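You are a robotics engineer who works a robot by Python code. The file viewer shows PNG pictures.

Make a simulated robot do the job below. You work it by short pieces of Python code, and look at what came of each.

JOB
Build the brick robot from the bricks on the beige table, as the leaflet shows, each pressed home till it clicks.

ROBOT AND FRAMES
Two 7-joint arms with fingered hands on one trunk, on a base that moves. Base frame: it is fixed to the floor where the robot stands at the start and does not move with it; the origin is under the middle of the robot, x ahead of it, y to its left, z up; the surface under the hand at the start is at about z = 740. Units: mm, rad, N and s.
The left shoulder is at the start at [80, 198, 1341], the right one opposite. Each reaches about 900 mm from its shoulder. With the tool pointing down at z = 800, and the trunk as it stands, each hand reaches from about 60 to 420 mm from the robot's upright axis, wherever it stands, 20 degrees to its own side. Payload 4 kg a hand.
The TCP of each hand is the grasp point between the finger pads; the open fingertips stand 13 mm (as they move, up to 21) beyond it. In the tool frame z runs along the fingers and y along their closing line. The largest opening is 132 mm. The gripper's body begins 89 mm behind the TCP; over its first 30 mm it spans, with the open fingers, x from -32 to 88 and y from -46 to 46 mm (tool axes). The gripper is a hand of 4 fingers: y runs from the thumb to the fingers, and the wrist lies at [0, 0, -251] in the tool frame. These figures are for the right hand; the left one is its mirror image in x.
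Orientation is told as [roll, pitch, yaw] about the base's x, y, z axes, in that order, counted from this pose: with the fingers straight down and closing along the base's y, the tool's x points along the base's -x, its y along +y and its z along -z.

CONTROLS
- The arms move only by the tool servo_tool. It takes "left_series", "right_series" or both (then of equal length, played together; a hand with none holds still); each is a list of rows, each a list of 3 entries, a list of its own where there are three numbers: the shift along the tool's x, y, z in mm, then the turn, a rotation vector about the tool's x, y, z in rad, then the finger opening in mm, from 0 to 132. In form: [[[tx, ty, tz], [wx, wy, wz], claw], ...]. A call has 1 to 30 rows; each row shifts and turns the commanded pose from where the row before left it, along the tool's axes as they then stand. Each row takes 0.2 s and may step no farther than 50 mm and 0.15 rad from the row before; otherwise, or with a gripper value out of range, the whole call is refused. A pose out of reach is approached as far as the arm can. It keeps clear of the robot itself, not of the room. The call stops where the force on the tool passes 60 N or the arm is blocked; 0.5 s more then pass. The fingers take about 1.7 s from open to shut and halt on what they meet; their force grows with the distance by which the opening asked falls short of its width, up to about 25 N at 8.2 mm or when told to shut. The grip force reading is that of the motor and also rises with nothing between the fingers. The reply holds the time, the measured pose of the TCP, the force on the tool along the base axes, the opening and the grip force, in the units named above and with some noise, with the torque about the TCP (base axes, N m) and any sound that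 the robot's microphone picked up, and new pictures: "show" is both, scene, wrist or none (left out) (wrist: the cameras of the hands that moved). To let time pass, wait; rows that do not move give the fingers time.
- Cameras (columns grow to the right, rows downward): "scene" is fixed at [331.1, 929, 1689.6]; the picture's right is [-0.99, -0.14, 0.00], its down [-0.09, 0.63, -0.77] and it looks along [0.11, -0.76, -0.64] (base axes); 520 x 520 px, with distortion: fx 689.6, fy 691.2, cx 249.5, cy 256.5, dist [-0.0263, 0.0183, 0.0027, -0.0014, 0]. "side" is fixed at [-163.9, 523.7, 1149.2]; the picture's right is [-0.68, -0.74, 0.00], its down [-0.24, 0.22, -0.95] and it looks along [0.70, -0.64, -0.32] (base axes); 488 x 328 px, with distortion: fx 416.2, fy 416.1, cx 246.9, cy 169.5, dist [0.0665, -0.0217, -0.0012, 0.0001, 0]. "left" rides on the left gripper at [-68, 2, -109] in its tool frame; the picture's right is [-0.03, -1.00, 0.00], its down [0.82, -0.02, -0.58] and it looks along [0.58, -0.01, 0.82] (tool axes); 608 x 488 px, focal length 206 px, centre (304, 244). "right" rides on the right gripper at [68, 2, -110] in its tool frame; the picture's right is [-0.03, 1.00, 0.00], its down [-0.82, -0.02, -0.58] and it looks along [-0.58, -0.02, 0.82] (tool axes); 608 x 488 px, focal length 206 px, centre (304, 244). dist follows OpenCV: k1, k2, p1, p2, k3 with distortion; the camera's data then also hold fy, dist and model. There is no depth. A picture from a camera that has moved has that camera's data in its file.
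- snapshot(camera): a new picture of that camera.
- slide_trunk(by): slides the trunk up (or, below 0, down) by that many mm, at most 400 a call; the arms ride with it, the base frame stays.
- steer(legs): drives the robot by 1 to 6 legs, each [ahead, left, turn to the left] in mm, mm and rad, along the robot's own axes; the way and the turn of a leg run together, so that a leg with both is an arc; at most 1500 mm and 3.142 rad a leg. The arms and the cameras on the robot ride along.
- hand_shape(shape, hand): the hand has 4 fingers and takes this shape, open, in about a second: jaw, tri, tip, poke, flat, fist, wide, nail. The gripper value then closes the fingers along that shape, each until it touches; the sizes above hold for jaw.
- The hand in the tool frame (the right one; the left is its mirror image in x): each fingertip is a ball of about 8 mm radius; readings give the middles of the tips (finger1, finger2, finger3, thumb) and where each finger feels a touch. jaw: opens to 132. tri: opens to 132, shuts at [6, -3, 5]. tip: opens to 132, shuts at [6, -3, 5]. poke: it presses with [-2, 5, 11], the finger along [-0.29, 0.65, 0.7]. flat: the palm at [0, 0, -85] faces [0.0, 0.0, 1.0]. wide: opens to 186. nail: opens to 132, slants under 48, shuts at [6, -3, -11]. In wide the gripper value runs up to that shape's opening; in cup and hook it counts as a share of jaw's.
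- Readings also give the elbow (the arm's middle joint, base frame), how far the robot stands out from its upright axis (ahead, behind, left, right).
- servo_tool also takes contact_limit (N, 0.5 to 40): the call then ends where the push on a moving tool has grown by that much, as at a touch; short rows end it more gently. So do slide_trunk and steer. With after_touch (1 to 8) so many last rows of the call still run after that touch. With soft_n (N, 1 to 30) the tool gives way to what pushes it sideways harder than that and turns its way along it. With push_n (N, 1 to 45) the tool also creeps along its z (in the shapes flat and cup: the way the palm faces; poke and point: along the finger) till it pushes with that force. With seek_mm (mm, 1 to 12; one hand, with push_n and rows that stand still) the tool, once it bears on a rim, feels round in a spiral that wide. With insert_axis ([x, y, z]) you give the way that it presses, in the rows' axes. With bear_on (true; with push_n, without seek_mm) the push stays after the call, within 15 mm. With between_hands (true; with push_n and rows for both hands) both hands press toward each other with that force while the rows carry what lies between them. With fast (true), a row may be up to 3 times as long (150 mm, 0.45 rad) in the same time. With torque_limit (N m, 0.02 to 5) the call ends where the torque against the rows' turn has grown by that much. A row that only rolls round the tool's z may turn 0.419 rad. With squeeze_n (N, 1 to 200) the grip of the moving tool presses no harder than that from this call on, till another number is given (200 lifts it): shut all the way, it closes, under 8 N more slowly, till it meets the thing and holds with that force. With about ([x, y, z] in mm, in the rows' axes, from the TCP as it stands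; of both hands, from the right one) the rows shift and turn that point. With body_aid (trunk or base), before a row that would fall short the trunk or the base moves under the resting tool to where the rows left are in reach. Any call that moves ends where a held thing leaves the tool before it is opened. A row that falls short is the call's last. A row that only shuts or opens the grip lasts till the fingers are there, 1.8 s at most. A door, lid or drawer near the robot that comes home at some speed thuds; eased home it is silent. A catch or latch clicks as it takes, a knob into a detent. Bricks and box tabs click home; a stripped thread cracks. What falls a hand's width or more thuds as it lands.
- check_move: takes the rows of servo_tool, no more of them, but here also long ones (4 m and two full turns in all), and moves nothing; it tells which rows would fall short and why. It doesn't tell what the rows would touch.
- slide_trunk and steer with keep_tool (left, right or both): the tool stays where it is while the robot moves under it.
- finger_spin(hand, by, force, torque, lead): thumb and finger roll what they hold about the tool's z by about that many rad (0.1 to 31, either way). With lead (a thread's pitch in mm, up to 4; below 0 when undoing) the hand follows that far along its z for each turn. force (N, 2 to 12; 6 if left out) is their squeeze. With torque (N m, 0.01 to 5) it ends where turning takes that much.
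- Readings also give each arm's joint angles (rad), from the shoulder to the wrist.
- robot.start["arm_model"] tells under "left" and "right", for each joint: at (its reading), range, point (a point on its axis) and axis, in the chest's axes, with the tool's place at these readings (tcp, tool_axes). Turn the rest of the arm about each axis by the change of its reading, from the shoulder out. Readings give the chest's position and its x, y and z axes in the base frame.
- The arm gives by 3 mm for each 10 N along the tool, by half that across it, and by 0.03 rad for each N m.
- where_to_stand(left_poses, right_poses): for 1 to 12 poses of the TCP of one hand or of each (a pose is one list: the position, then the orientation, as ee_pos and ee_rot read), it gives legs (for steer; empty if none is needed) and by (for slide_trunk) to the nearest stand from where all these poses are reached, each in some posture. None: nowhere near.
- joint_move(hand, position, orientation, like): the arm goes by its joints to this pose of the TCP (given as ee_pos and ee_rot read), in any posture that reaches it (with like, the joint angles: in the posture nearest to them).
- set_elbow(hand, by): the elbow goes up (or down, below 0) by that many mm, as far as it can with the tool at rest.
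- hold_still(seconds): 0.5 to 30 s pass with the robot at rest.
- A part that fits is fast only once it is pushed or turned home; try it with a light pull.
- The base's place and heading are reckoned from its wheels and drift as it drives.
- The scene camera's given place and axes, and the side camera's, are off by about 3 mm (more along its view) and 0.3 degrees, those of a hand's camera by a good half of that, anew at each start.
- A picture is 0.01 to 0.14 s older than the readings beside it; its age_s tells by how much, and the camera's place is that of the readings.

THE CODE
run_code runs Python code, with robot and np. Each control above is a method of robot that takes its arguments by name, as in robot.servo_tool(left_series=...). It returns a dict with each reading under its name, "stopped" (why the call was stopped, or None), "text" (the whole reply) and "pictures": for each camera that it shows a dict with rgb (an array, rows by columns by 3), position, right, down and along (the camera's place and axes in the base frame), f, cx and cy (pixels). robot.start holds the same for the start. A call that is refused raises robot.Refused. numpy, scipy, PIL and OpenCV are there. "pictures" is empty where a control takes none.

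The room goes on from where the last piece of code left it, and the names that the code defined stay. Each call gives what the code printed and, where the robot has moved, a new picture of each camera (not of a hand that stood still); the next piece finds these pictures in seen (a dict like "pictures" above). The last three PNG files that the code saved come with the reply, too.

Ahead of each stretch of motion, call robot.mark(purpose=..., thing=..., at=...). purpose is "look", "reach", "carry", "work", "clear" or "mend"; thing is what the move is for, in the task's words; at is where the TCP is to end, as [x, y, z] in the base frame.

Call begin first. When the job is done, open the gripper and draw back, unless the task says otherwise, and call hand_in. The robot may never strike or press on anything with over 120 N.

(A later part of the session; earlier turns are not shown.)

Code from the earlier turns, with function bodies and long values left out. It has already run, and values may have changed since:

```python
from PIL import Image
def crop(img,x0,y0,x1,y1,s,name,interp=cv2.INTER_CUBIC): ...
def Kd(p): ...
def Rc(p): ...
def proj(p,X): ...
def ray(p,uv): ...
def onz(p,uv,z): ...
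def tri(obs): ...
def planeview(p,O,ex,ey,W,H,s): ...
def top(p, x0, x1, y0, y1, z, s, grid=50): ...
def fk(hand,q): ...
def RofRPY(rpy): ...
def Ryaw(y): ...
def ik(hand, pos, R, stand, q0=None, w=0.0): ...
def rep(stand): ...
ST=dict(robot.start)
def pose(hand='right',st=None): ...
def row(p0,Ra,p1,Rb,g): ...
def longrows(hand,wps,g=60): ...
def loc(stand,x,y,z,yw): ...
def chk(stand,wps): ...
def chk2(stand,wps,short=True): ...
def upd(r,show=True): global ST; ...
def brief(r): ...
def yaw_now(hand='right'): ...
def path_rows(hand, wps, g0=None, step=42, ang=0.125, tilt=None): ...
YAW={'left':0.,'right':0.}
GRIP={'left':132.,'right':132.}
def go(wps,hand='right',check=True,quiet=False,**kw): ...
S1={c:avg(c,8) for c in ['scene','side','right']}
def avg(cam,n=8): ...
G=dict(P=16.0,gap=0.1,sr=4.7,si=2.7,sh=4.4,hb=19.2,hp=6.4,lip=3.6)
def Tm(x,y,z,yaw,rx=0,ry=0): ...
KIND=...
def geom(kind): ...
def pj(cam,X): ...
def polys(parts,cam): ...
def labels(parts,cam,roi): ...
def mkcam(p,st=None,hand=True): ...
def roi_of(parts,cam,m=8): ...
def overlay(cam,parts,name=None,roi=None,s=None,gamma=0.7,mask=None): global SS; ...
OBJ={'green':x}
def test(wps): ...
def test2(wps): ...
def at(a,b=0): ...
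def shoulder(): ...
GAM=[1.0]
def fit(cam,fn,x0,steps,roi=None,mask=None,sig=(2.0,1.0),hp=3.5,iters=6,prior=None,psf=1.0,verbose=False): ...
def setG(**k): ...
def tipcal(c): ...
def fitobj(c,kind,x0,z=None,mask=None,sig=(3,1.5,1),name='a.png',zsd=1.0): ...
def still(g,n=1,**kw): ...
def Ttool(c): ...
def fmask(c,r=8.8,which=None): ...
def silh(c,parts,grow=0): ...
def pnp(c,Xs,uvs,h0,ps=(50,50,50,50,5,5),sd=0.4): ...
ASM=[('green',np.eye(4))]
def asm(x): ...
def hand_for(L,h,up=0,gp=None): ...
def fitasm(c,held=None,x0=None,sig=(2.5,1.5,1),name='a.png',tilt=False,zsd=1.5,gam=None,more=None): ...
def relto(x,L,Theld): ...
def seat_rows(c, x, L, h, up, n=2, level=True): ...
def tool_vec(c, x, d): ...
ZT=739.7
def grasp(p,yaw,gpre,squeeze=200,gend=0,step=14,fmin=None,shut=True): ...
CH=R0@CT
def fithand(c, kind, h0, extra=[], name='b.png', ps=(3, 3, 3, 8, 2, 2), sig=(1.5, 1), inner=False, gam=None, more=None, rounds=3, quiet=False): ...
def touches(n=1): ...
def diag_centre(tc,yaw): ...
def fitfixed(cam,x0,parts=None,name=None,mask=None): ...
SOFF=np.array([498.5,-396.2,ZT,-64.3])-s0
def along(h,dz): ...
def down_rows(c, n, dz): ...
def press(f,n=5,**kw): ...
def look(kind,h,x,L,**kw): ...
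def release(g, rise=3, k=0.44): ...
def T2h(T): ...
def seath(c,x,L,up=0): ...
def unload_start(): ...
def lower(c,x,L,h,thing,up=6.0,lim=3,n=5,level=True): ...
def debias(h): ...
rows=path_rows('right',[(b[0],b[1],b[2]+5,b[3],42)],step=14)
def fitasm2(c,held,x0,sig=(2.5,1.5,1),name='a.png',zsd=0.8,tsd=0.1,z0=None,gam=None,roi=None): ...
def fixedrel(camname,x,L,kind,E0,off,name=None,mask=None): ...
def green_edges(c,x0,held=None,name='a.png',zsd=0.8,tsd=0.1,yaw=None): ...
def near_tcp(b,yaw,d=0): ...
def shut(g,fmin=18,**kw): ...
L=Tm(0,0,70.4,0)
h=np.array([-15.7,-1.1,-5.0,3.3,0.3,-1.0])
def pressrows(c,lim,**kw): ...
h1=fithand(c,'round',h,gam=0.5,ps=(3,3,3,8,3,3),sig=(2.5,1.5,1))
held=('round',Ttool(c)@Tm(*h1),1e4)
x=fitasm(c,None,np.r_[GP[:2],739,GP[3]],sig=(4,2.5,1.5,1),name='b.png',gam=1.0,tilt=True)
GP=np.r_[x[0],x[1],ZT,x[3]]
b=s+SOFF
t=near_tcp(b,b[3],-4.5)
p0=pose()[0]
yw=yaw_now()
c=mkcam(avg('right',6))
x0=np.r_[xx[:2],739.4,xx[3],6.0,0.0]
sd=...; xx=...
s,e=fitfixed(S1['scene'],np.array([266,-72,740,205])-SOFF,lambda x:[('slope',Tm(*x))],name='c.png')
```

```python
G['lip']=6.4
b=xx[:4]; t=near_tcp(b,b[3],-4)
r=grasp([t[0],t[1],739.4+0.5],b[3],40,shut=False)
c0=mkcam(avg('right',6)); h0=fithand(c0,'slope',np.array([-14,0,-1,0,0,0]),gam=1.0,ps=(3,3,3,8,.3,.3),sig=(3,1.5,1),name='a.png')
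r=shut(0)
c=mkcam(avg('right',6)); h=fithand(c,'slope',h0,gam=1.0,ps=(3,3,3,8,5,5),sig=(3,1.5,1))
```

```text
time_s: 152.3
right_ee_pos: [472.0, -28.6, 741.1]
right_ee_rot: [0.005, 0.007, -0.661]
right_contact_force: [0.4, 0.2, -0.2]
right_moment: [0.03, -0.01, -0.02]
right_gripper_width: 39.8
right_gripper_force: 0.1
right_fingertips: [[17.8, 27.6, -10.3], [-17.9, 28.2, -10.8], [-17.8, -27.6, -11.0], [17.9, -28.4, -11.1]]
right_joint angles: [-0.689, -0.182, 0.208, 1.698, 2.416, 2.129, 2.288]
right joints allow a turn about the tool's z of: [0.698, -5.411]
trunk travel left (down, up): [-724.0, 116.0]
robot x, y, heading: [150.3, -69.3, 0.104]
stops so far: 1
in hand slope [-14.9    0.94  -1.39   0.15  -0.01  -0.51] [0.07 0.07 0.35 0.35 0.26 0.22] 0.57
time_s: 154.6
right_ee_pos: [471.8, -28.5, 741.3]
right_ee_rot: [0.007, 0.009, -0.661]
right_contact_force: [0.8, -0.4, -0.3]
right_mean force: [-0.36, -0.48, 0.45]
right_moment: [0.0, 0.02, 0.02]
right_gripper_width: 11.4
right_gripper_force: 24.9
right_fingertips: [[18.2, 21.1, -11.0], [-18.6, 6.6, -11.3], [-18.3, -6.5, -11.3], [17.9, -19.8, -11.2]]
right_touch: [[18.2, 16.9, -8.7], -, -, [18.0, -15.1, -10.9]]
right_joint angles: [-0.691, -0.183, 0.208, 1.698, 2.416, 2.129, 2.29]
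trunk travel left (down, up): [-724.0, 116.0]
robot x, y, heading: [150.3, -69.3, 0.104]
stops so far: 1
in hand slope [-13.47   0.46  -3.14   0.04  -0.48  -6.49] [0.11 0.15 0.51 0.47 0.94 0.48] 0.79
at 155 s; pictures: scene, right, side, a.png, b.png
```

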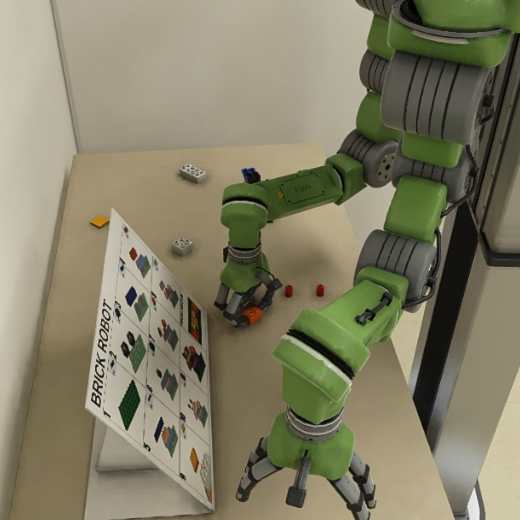

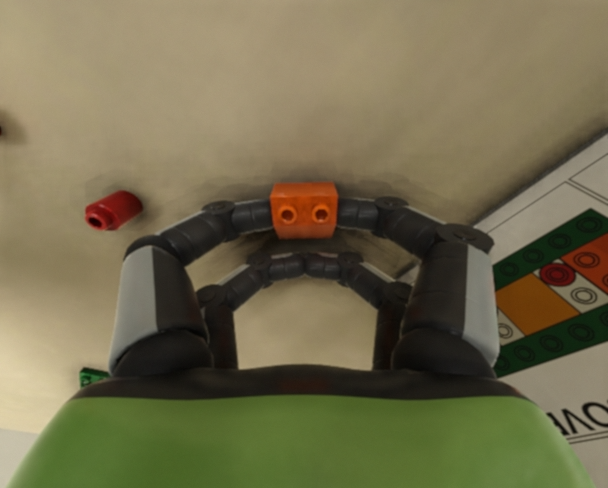

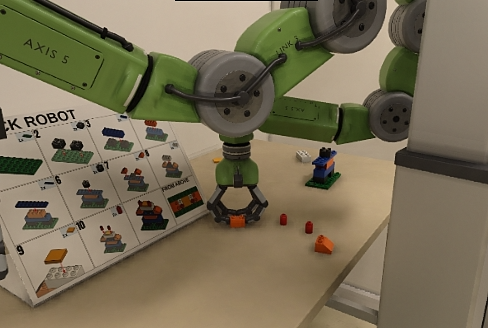

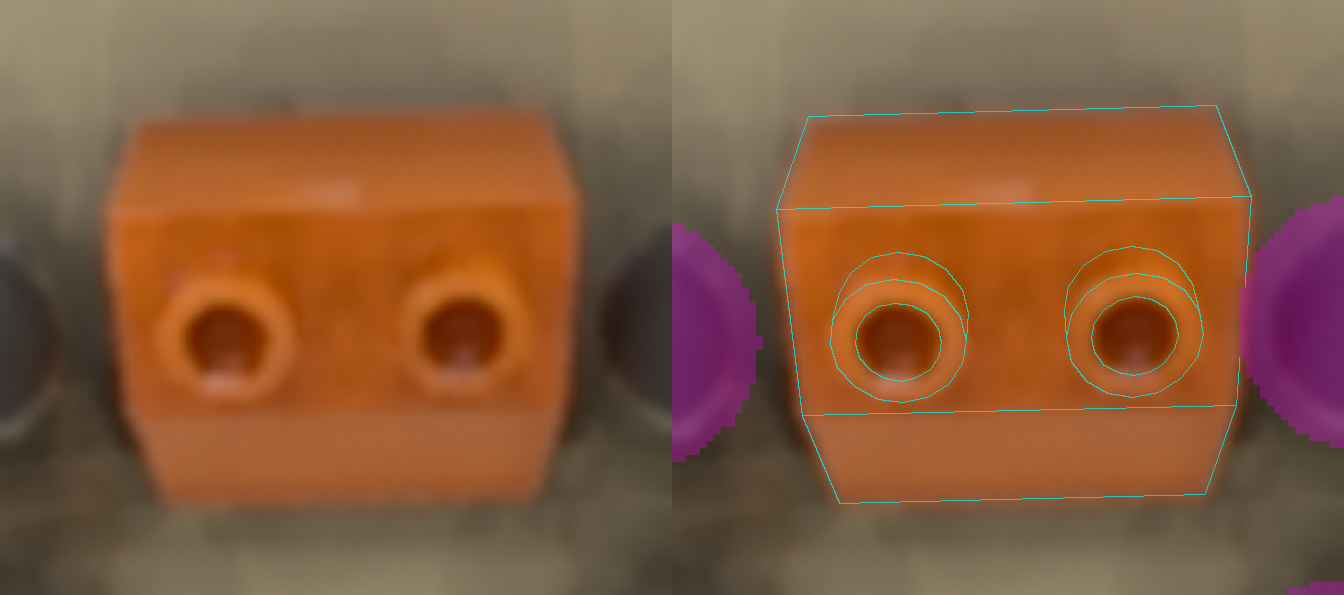

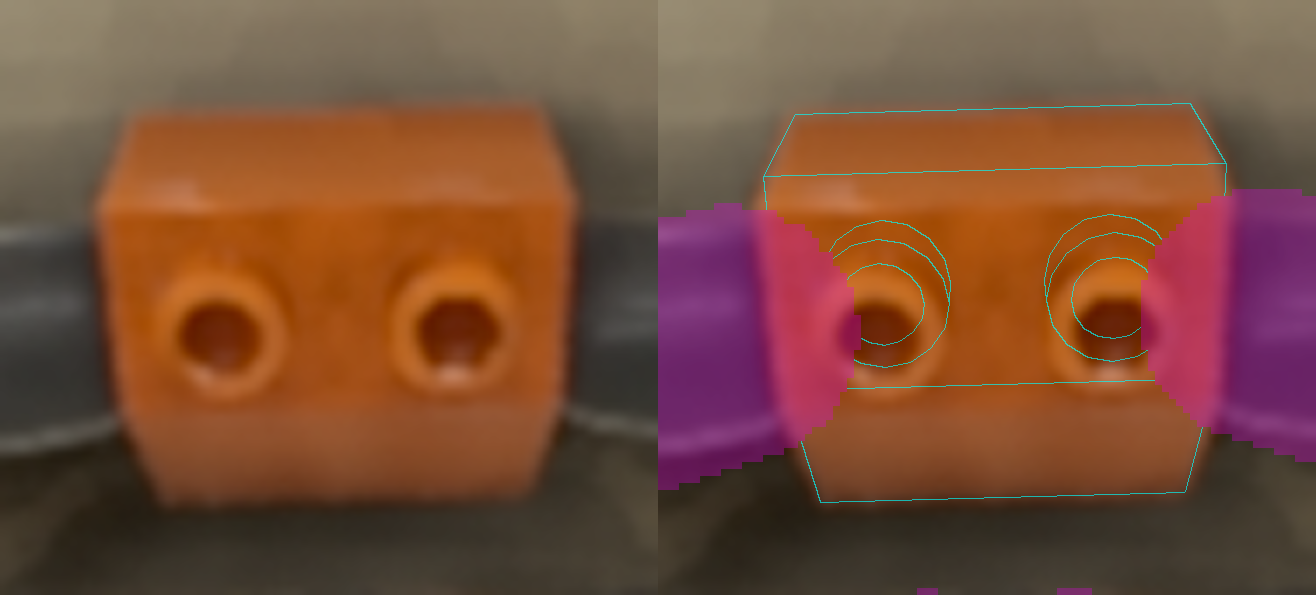

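```python
def fithand(c,kind,h0,extra=[],name='b.png',ps=(3,3,3,8,2,2),sig=(1.5,1),inner=False,gam=None,more=None,rounds=3,quiet=False,under=True):
    H=Ttool(c); ht=G[KIND[kind][3]]; T0=Tm(*h0); top=(T0@[0,0,ht,1])[:3]; v=(top-CH)/(top-CH)[2]
    def toh(q):
        Rm=Tm(0,0,0,*q[3:])[:3,:3]; t=top+[q[0],q[1],0]+q[2]*v; return np.r_[t-Rm@[0,0,ht],q[3:]]
    fn=lambda q:extra+[(kind,H@Tm(*toh(q)),1e4)]; q0=np.r_[0,0,0,h0[3:]]; q=q0.copy()
    old=GAM[0]; GAM[0]=gam or old
    for k in range(rounds):
        ins=silh(c,fn(q)[-1:],-2)
        m=(fmask(c,9.5)|ins) if under else fmask(c,9.5,which=[0,3])&(fmask(c,which=[1,2])|ins)
        if inner: m&=ins
        if more is not None: m&=more
        q,sd,e=fit(c,fn,q,[.3,.3,2.0,1 if kind!='red' else 3,2.5,2.5],sig=sig if k==0 else (1,),psf=.85,mask=m,prior=(q0,ps),roi=roi_of(fn(q)[-1:],c),iters=5)
    GAM[0]=old; x=toh(q)
    if not quiet: print('in hand',kind,x,sd,round(e,2))
    if name: overlay(c,fn(q),name,mask=m,roi=roi_of(fn(q)[-1:],c,14))
    return x
fithand(c0,'slope',h0,gam=1.0,ps=(3,3,3,8,5,5),name=None)
h=fithand(c,'slope',h0,gam=1.0,ps=(3,3,3,8,5,5))
```

```text
in hand slope [-14.65   0.95  -1.4    0.15   0.01  -1.21] [0.07 0.07 0.34 0.36 0.52 0.31] 0.56
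in hand slope [-14.33   0.55  -1.46  -0.13   0.21  -1.11] [0.07 0.08 0.39 0.38 0.55 0.3 ] 0.55
at 155 s; pictures: b.png
```

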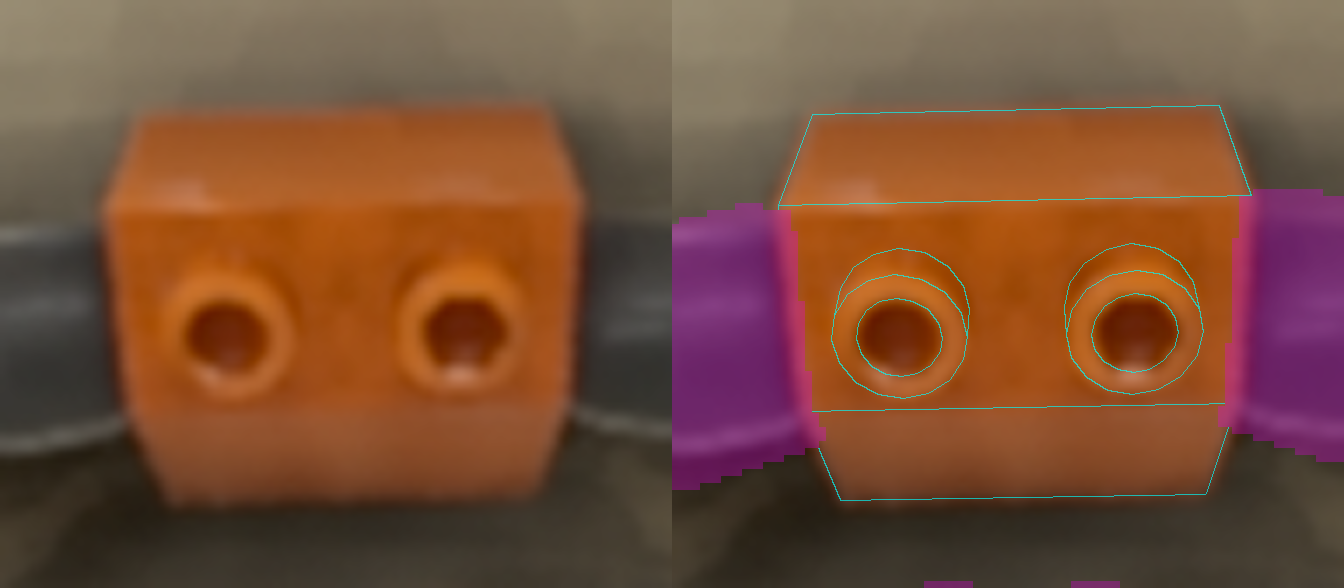

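```python
L=Tm(48,0,70.4,0); hh=h.copy(); hh[4:]=0; hh[0]-=0.2; GP[2]=739.2
p,yw,tl=hand_for(L,hh,10); print(p,yw,tl)
robot.mark(purpose='carry',thing='first orange slope, onto the right end of the blue plate',at=[float(v) for v in hand_for(L,hh)[0]])
p0=pose()[0]
r=go([(p0[0]-1,p0[1]-4,772,-39,0),(500,-150,825,-48,0),(522,-300,850,-62,0),(p[0]+1,p[1]+14,p[2]+20,yw+1,0),(*p,yw,0)],step=40)
c=mkcam(avg('right',6))
h=fithand(c,'slope',h,gam=1.0,ps=(3,3,3,8,5,5))
held=('slope',Ttool(c)@Tm(*h),1e4)
x=fitasm(c,held,GP,sig=(4,2.5,1.5,1),gam=1.0); E=relto(x,L,held[1])
```

```text
[ 524.86 -439.21  821.06] -69.57824659610168 [0. 0.]
time_s: 158.4
right_ee_pos: [524.5, -439.8, 822.5]
right_ee_rot: [0.0, -0.001, -1.212]
right_contact_force: [0.2, 0.3, -0.5]
right_moment: [-0.01, 0.0, -0.02]
right_gripper_width: 9.4
right_gripper_force: 24.5
right_fingertips: [[17.9, 21.7, -11.2], [-17.9, 5.4, -10.6], [-17.3, -5.8, -10.5], [18.8, -19.2, -11.2]]
right_touch: [[18.2, 16.8, -9.1], -, -, [18.0, -14.1, -9.4]]
right_joint angles: [0.684, -0.286, 0.553, 1.662, 2.161, 2.496, 1.218]
right joints allow a turn about the tool's z of: [1.92, -4.363]
trunk travel left (down, up): [-724.0, 116.0]
robot x, y, heading: [150.3, -69.3, 0.104]
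stops so far: 1
in hand slope [-14.51   1.27  -1.88   0.31   0.29  -0.82] [0.08 0.11 0.63 0.46 0.68 0.44] 0.68
asm [ 503.2  -380.75  740.18  -69.75    0.37   -0.02] [0.06 0.06 0.15 0.07 0.06 0.06] 0.72
held rel. to its seat: xyz [ 0.29  1.27 10.  ] rpy deg [-0.08 -0.85  0.62]
at 158 s; pictures: scene, right, side, b.png, a.png
```

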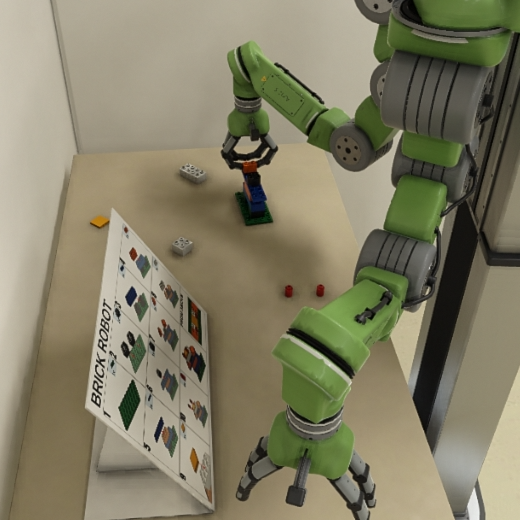

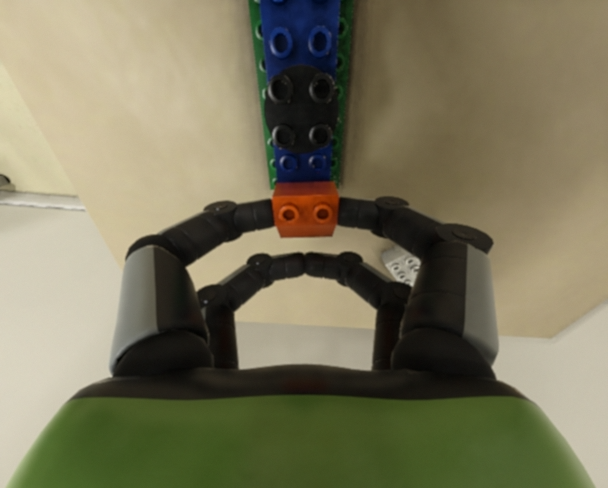

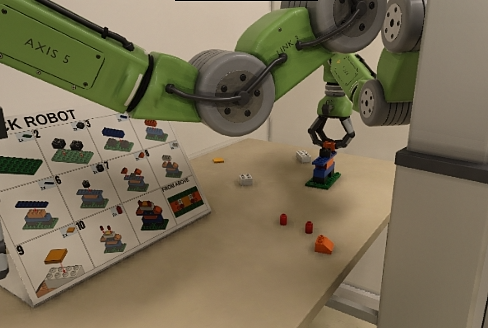

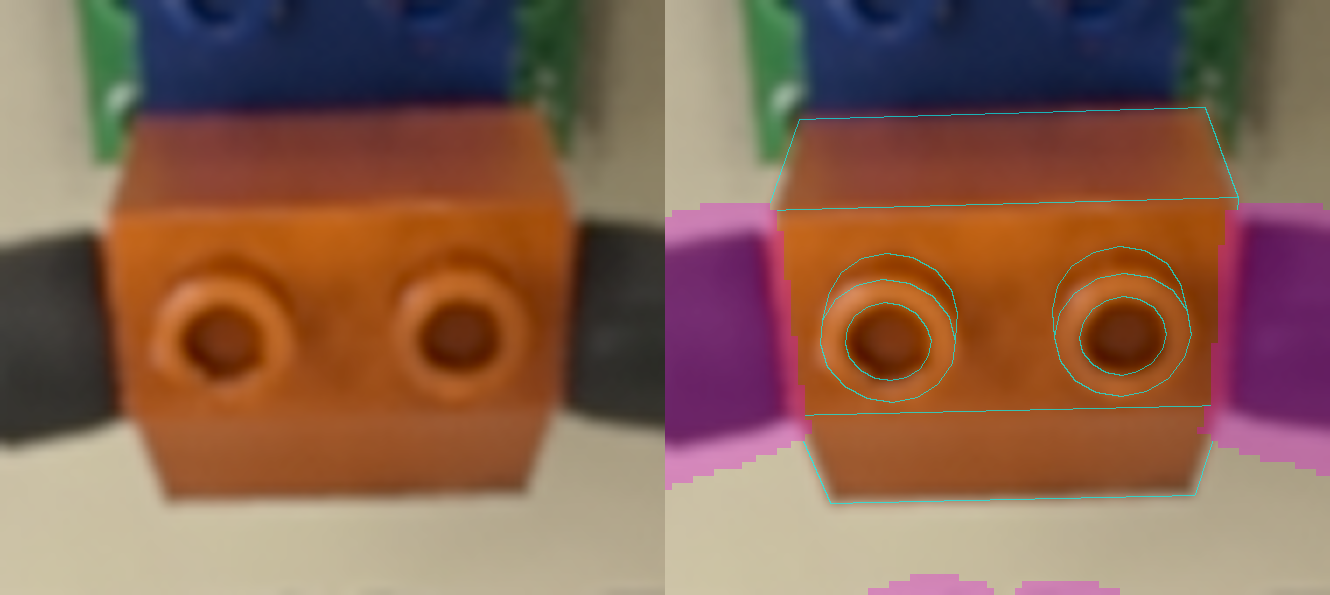

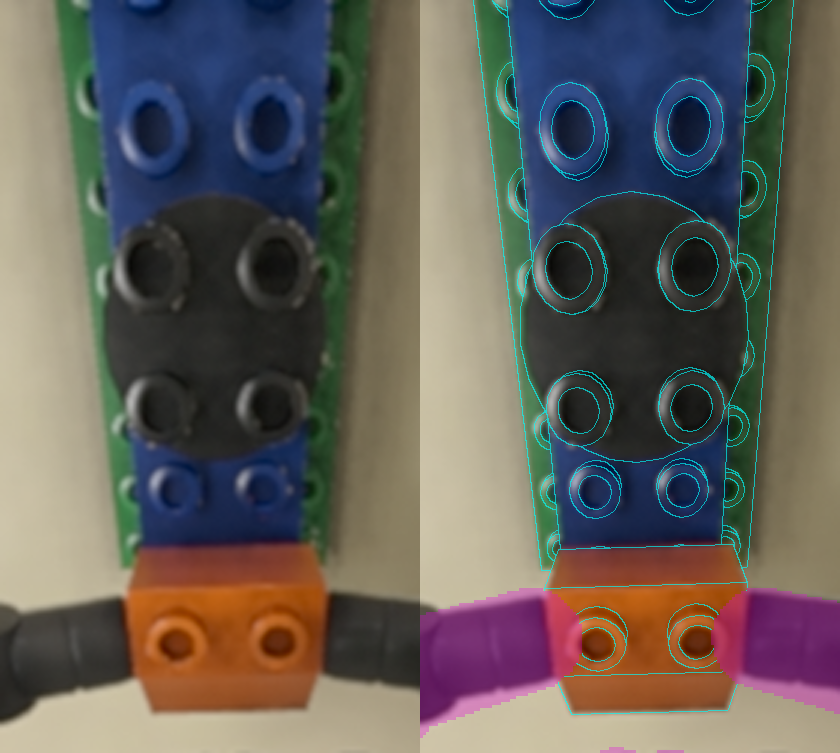

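```python
print(pose(), h, x, L)
from PIL import Image
Image.fromarray(seen['right']['rgb']).save('/tmp/a.png') if 'right' in seen else print(seen.keys())
```

```text
(array([ 524.5, -439.8,  822.5]), array([[-0.35,  0.94,  0.  ],
       [ 0.94,  0.35, -0.  ],
       [-0.  , -0.  , -1.  ]])) [-14.51   1.27  -1.88   0.31   0.29  -0.82] [ 503.2  -380.75  740.18  -69.75    0.37   -0.02] [[ 1.   0.   0.  48. ]
 [ 0.   1.   0.   0. ]
 [ 0.   0.   1.  70.4]
 [ 0.   0.   0.   1. ]]
at 158 s; pictures: a.png
```

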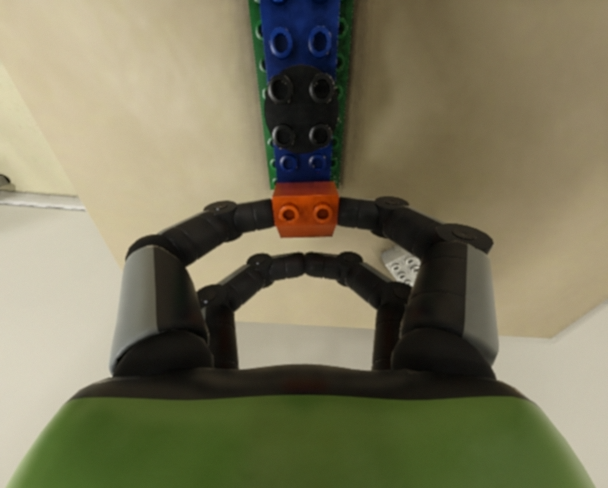

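```python
r=lower(c,x,L,h,'first orange slope, press onto the blue plate')
c,h1,x1,E=look('slope',h,x,L,gam=1.0,ps=(3,3,3,8,5,5))
print(h1,x1)
```

```text
correction [ 0.31 -1.4   4.01] [0.   0.   0.61]
time_s: 160.1
right_ee_pos: [523.5, -438.8, 814.6]
right_ee_rot: [-0.002, 0.0, -1.222]
right_contact_force: [0.0, -0.8, 0.0]
right_moment: [0.0, -0.03, 0.01]
right_gripper_width: 9.4
right_gripper_force: 24.9
right_fingertips: [[17.9, 21.7, -11.2], [-17.9, 5.4, -10.6], [-17.3, -5.8, -10.5], [18.8, -19.2, -11.2]]
right_touch: [[17.5, 17.1, -8.4], -, -, [17.4, -14.3, -8.8]]
right_joint angles: [0.686, -0.281, 0.527, 1.667, 2.185, 2.463, 1.251]
right joints allow a turn about the tool's z of: [1.745, -4.363]
trunk travel left (down, up): [-724.0, 116.0]
robot x, y, heading: [150.3, -69.3, 0.104]
stops so far: 1
stopped in row 6 (right hand): the force on the tool changed by as much as was asked; the commanded pose now lies on the row's line, as far along as the tool got
in hand slope [-14.09   1.21  -2.15   0.24   0.25  -1.78] [0.08 0.1  0.56 0.42 0.63 0.4 ] 0.66
asm [ 503.05 -379.35  739.78  -69.96    0.11    0.08] [0.08 0.08 0.18 0.08 0.06 0.08] 0.83
held rel. to its seat: xyz [0.66 0.2  2.34] rpy deg [ 0.02 -1.85  0.19]
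[-14.09   1.21  -2.15   0.24   0.25  -1.78] [ 503.05 -379.35  739.78  -69.96    0.11    0.08]
at 160 s; pictures: scene, right, side, b.png, a.png
```

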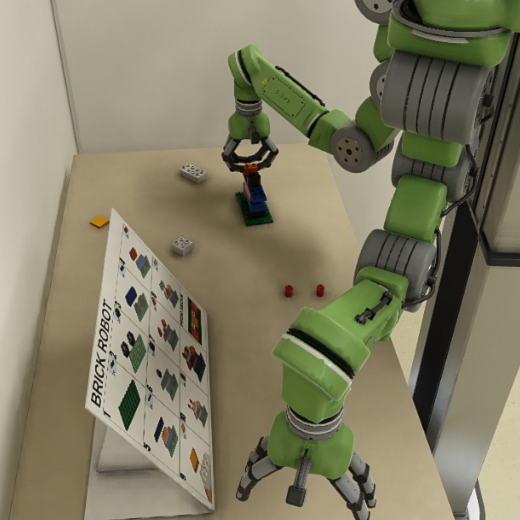

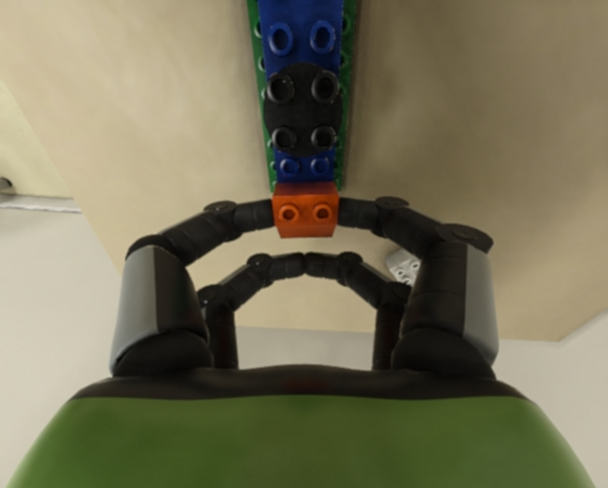

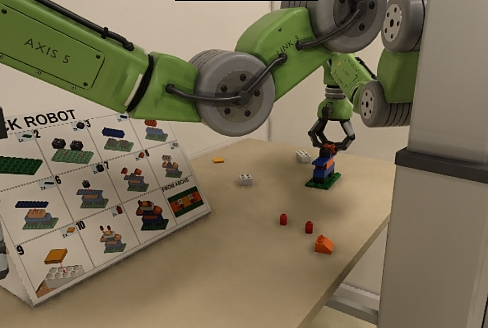

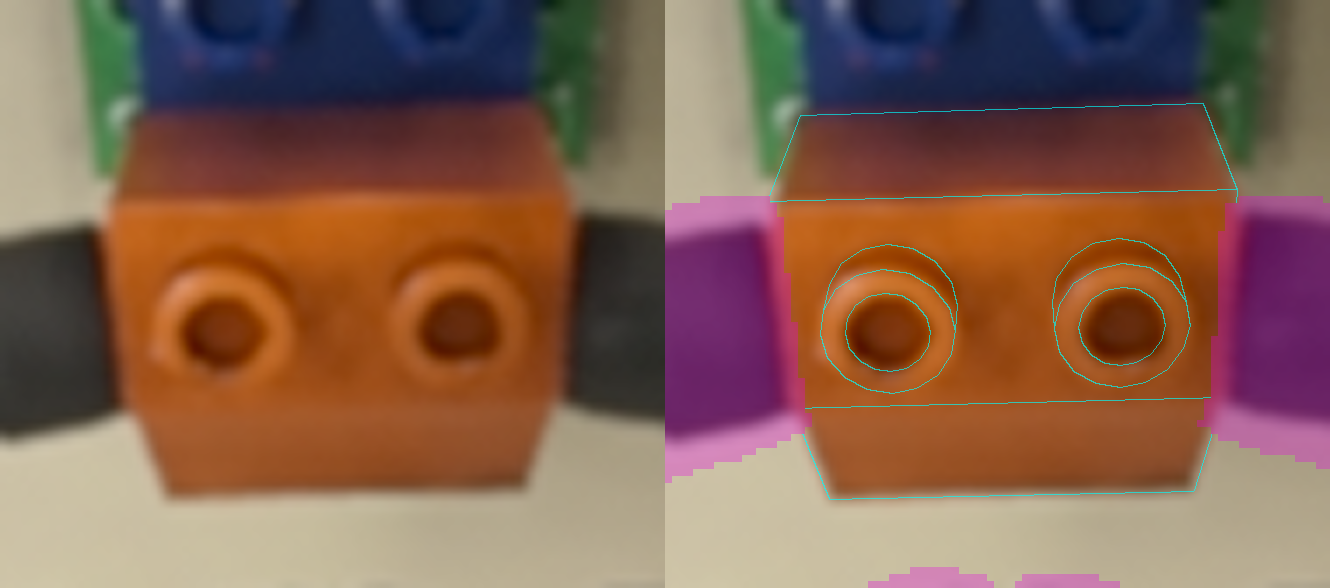

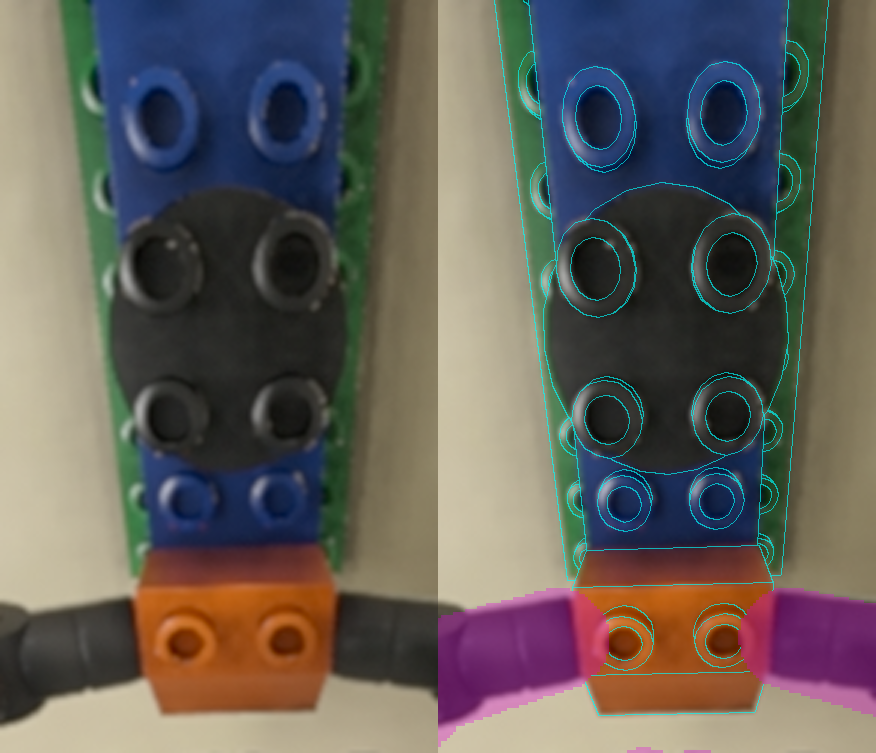

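```python
h,x=h1,x1
r=pressrows(c,20)
print([l for l in r['text'].split('\n') if 'heard' in l])
c,h1,x1,E=look('slope',h,x,L,gam=1.0,ps=(3,3,3,8,5,5))
```

```text
time_s: 162.3
right_ee_pos: [525.8, -439.5, 809.7]
right_ee_rot: [0.007, 0.002, -1.221]
right_contact_force: [1.2, -0.4, 5.4]
right_moment: [0.11, 0.01, -0.02]
right_gripper_width: 9.9
right_gripper_force: 24.9
right_fingertips: [[17.9, 21.7, -11.2], [-17.9, 5.4, -10.6], [-17.3, -5.8, -10.5], [18.8, -19.2, -11.2]]
right_touch: [[18.7, 16.1, -8.1], -, -, [18.2, -14.5, -9.0]]
right_joint angles: [0.691, -0.271, 0.506, 1.665, 2.211, 2.438, 1.265]
right joints allow a turn about the tool's z of: [1.745, -4.538]
trunk travel left (down, up): [-724.0, 116.0]
robot x, y, heading: [150.4, -69.3, 0.104]
heard: click
stops so far: 1
stopped in row 8 (right hand): the force on the tool changed by as much as was asked; the commanded pose now lies on the row's line, as far along as the tool got
['heard: click']
in hand slope [-13.8    1.57  -1.85   0.25   0.24  -0.92] [0.08 0.09 0.52 0.41 0.6  0.37] 0.66
asm [ 505.64 -379.9   739.27  -69.89    0.19    0.02] [0.07 0.07 0.15 0.08 0.06 0.08] 0.84
held rel. to its seat: xyz [ 1.07  0.26 -1.76] rpy deg [ 0.45 -0.83  0.18]
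at 162 s; pictures: scene, right, side, b.png, a.png
```

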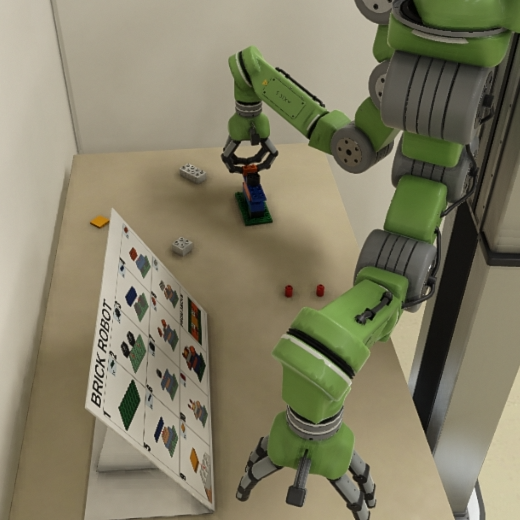

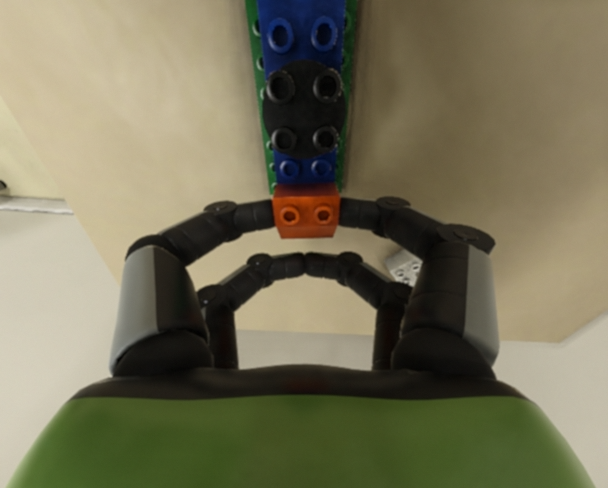

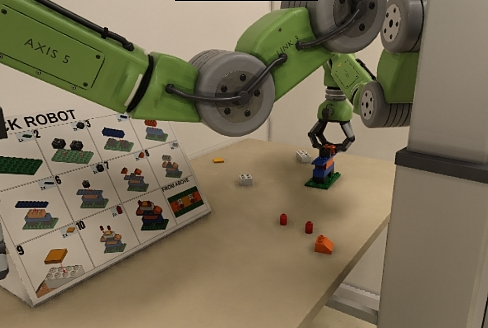

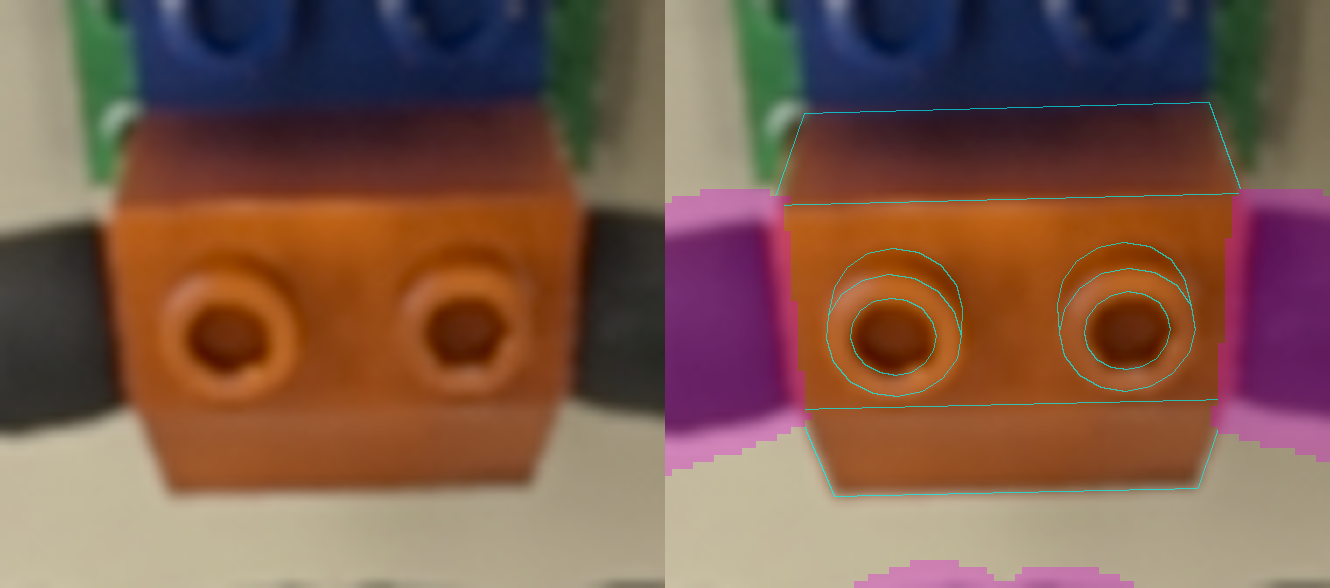

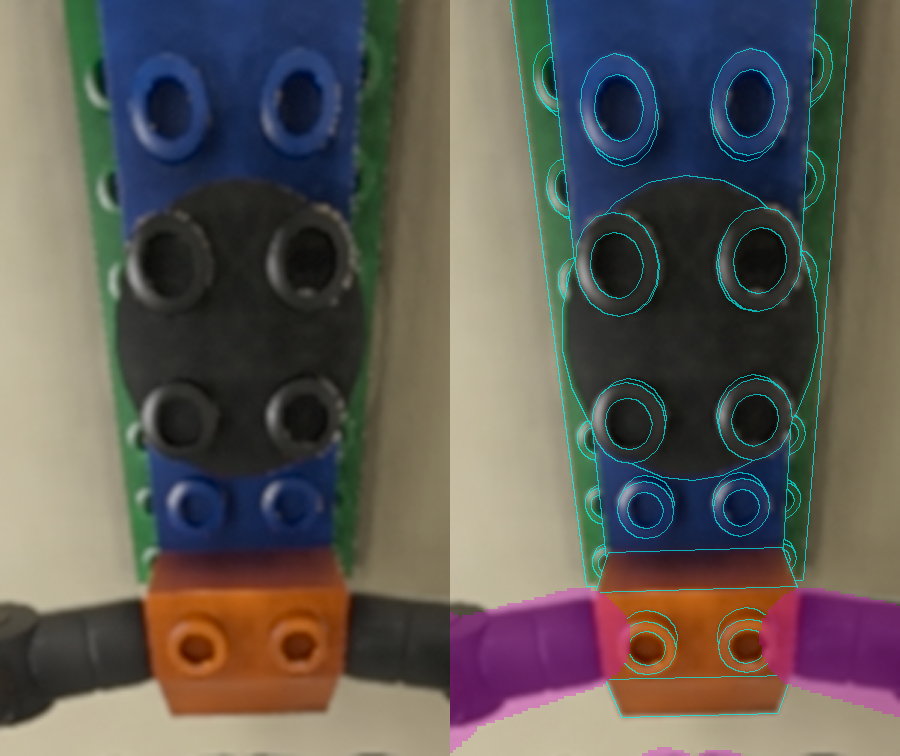

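```python
x=x1; ASM.append(('slope',L)); GP=np.r_[x[0],x[1],ZT,x[3]]
print(OBJ['slope2'],YAW,GRIP)
b=OBJ['slope2']; p=near_tcp(b,207,-4); print(p)
test2([(p[0],p[1],785,207),(p[0],p[1],740,207)])
```

```text
[264.48 -72.23 740.   207.53] {'left': 75, 'right': np.float64(-70.1917366011021)} {'left': 132, 'right': 0}
[252.01 -78.58]
at 162 s; pictures: scene, side
```

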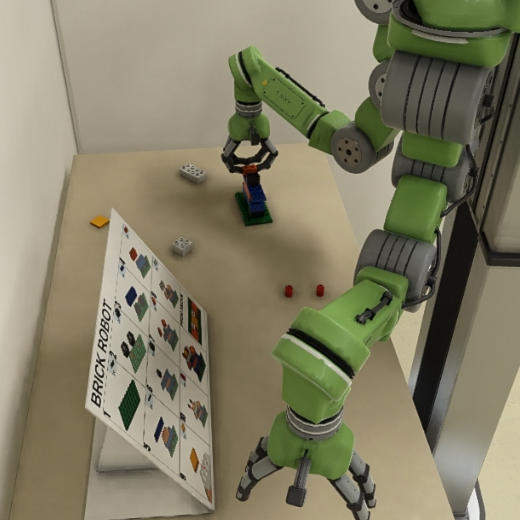

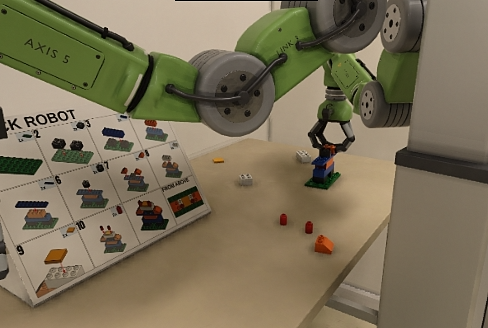

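```python
W=[(526,-439,865,-60),(525,-340,875,0),(480,-210,870,60),(390,-120,850,130),(252,-78.6,790,207),(252,-78.6,740,207)]
print(robot.check_move(right_series=longrows('right',W))['text'])
print({k:v for k,v in ST.items() if 'stand' in k or 'chest' in k or 'elbow' in k})
```

```text
every row is in reach
right fingertips at the last pose, as now bent (base frame): [[278.0, -89.0, 748.0], [238.0, -90.0, 747.0], [233.0, -80.0, 747.0], [259.0, -52.0, 748.0]]
{'left_elbow': [228.1, 198.1, 1073.1], 'right_elbow': [274.1, -273.5, 1000.8], 'stands out': [403.0, 275.0, 610.0, 460.0], 'chest position': [151.7, -68.0, 1313.5], 'chest axes': [[0.995, 0.0999, -0.0007], [-0.0999, 0.995, -0.0006], [0.0006, 0.0006, 1.0]]}
at 162 s; pictures: scene, side
```

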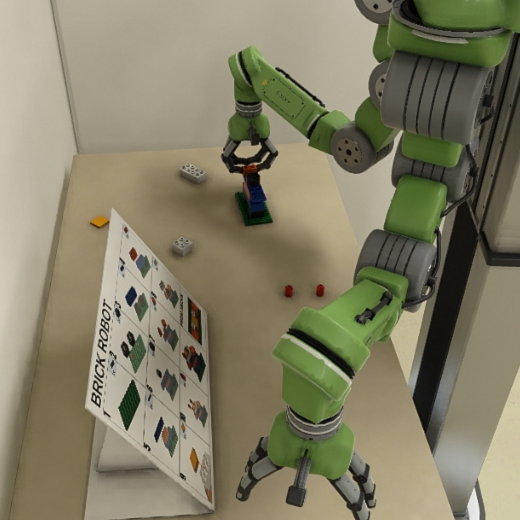

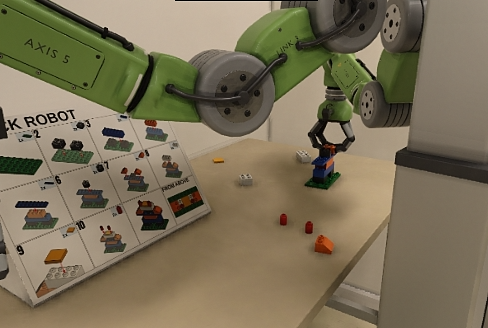

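```python
robot.mark(purpose='clear',thing='first orange slope',at=[526,-439,850])
r=release(44,rise=2)
print(r['right_gripper_width'],r['right_touch'])
robot.mark(purpose='reach',thing='second orange slope',at=[252,-78.6,740])
rows=path_rows('right',[(526,-439,850,-68,44),(526,-420,872,-50,44),(520,-335,875,5,44),(475,-210,870,65,44),(390,-120,850,130,44),(275,-82,812,195,44),(252,-78.6,785,207,44)],ang=0.14)
print(len(rows))
t=robot.check_move(right_series=rows[:30])['text']; print(t)
if 'every row is in reach' in t:
    k=len(rows)//2
    r=upd(robot.servo_tool(right_series=rows[:k]),False); print(r['stopped'])
    if not r['stopped']:
        r=upd(robot.servo_tool(right_series=rows[k:]))
        YAW['right']=207; GRIP['right']=44
```

```text
time_s: 164.5
right_ee_pos: [524.0, -438.7, 813.9]
right_ee_rot: [0.004, 0.0, -1.223]
right_contact_force: [0.1, 0.4, 0.8]
right_moment: [-0.01, -0.01, 0.03]
right_gripper_width: 43.6
right_gripper_force: 0.1
right_fingertips: [[18.5, 31.3, -10.7], [-18.3, 29.9, -10.5], [-18.2, -30.3, -10.7], [18.4, -29.4, -10.4]]
right_joint angles: [0.689, -0.279, 0.515, 1.674, 2.201, 2.45, 1.258]
right joints allow a turn about the tool's z of: [1.745, -4.538]
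trunk travel left (down, up): [-724.0, 116.0]
robot x, y, heading: [150.3, -69.3, 0.104]
stops so far: 1
Traceback (most recent call last):
  File "code94", line 3, in <module>
    print(r['right_gripper_width'],r['right_touch'])
                                   ~^^^^^^^^^^^^^^^
KeyError: 'right_touch'
at 165 s; pictures: scene, right, side
```

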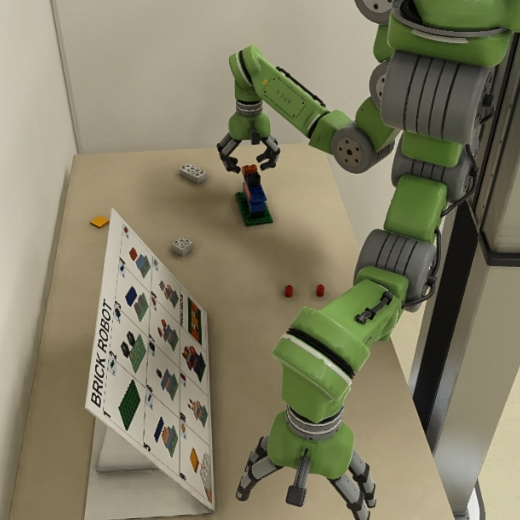

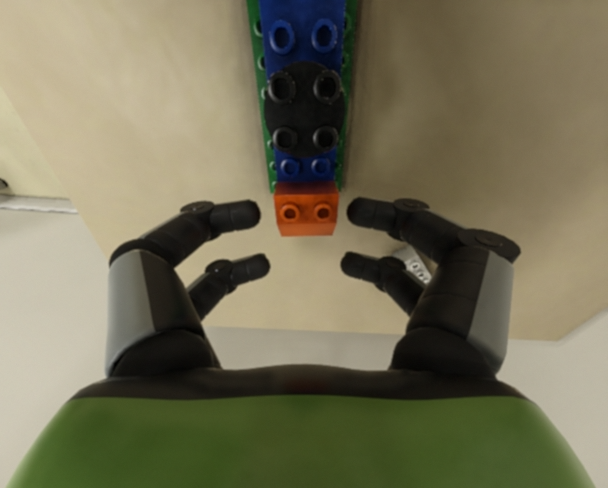

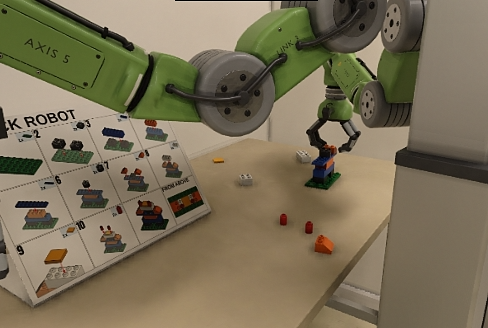

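```python
c=mkcam(avg('right',4)); x=fitasm(c,None,x); GP=np.r_[x[0],x[1],ZT,x[3]]
robot.mark(purpose='reach',thing='second orange slope',at=[252,-78.6,740])
rows=path_rows('right',[(524,-438.7,850,-68,44),(525,-420,872,-50,44),(520,-335,875,5,44),(475,-210,870,65,44),(390,-120,850,130,44),(275,-82,812,195,44),(252,-78.6,785,207,44)],ang=0.14)
print(len(rows), max(np.linalg.norm(q[1]) for q in rows), max(np.linalg.norm(q[0]) for q in rows))
t=robot.check_move(right_series=rows[:30])['text']; print(t)
if 'every row is in reach' in t:
    k=len(rows)//2
    r=upd(robot.servo_tool(right_series=rows[:k]),False); print(r['stopped'])
    if not r['stopped']:
        r=upd(robot.servo_tool(right_series=rows[k:]))
        YAW['right']=207; GRIP['right']=44
```

```text
asm [ 504.08 -379.    740.67  -70.13    0.13    0.  ] [0.07 0.07 0.1  0.06 0.06 0.07] 0.79
37 0.13749088853165062 26.345887051627493
every row is in reach
right fingertips at the last pose, as now bent (base frame): [[350.0, -135.0, 848.0], [317.0, -120.0, 848.0], [340.0, -65.0, 848.0], [373.0, -78.0, 848.0]]
stopped in row 15 (right hand): the arm was blocked (upper arm on the robot's body); the commanded pose is now the measured one
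at 168 s; hardest press of base, trunk or arm so far: 58 N; pictures: scene, right, side, a.png
```

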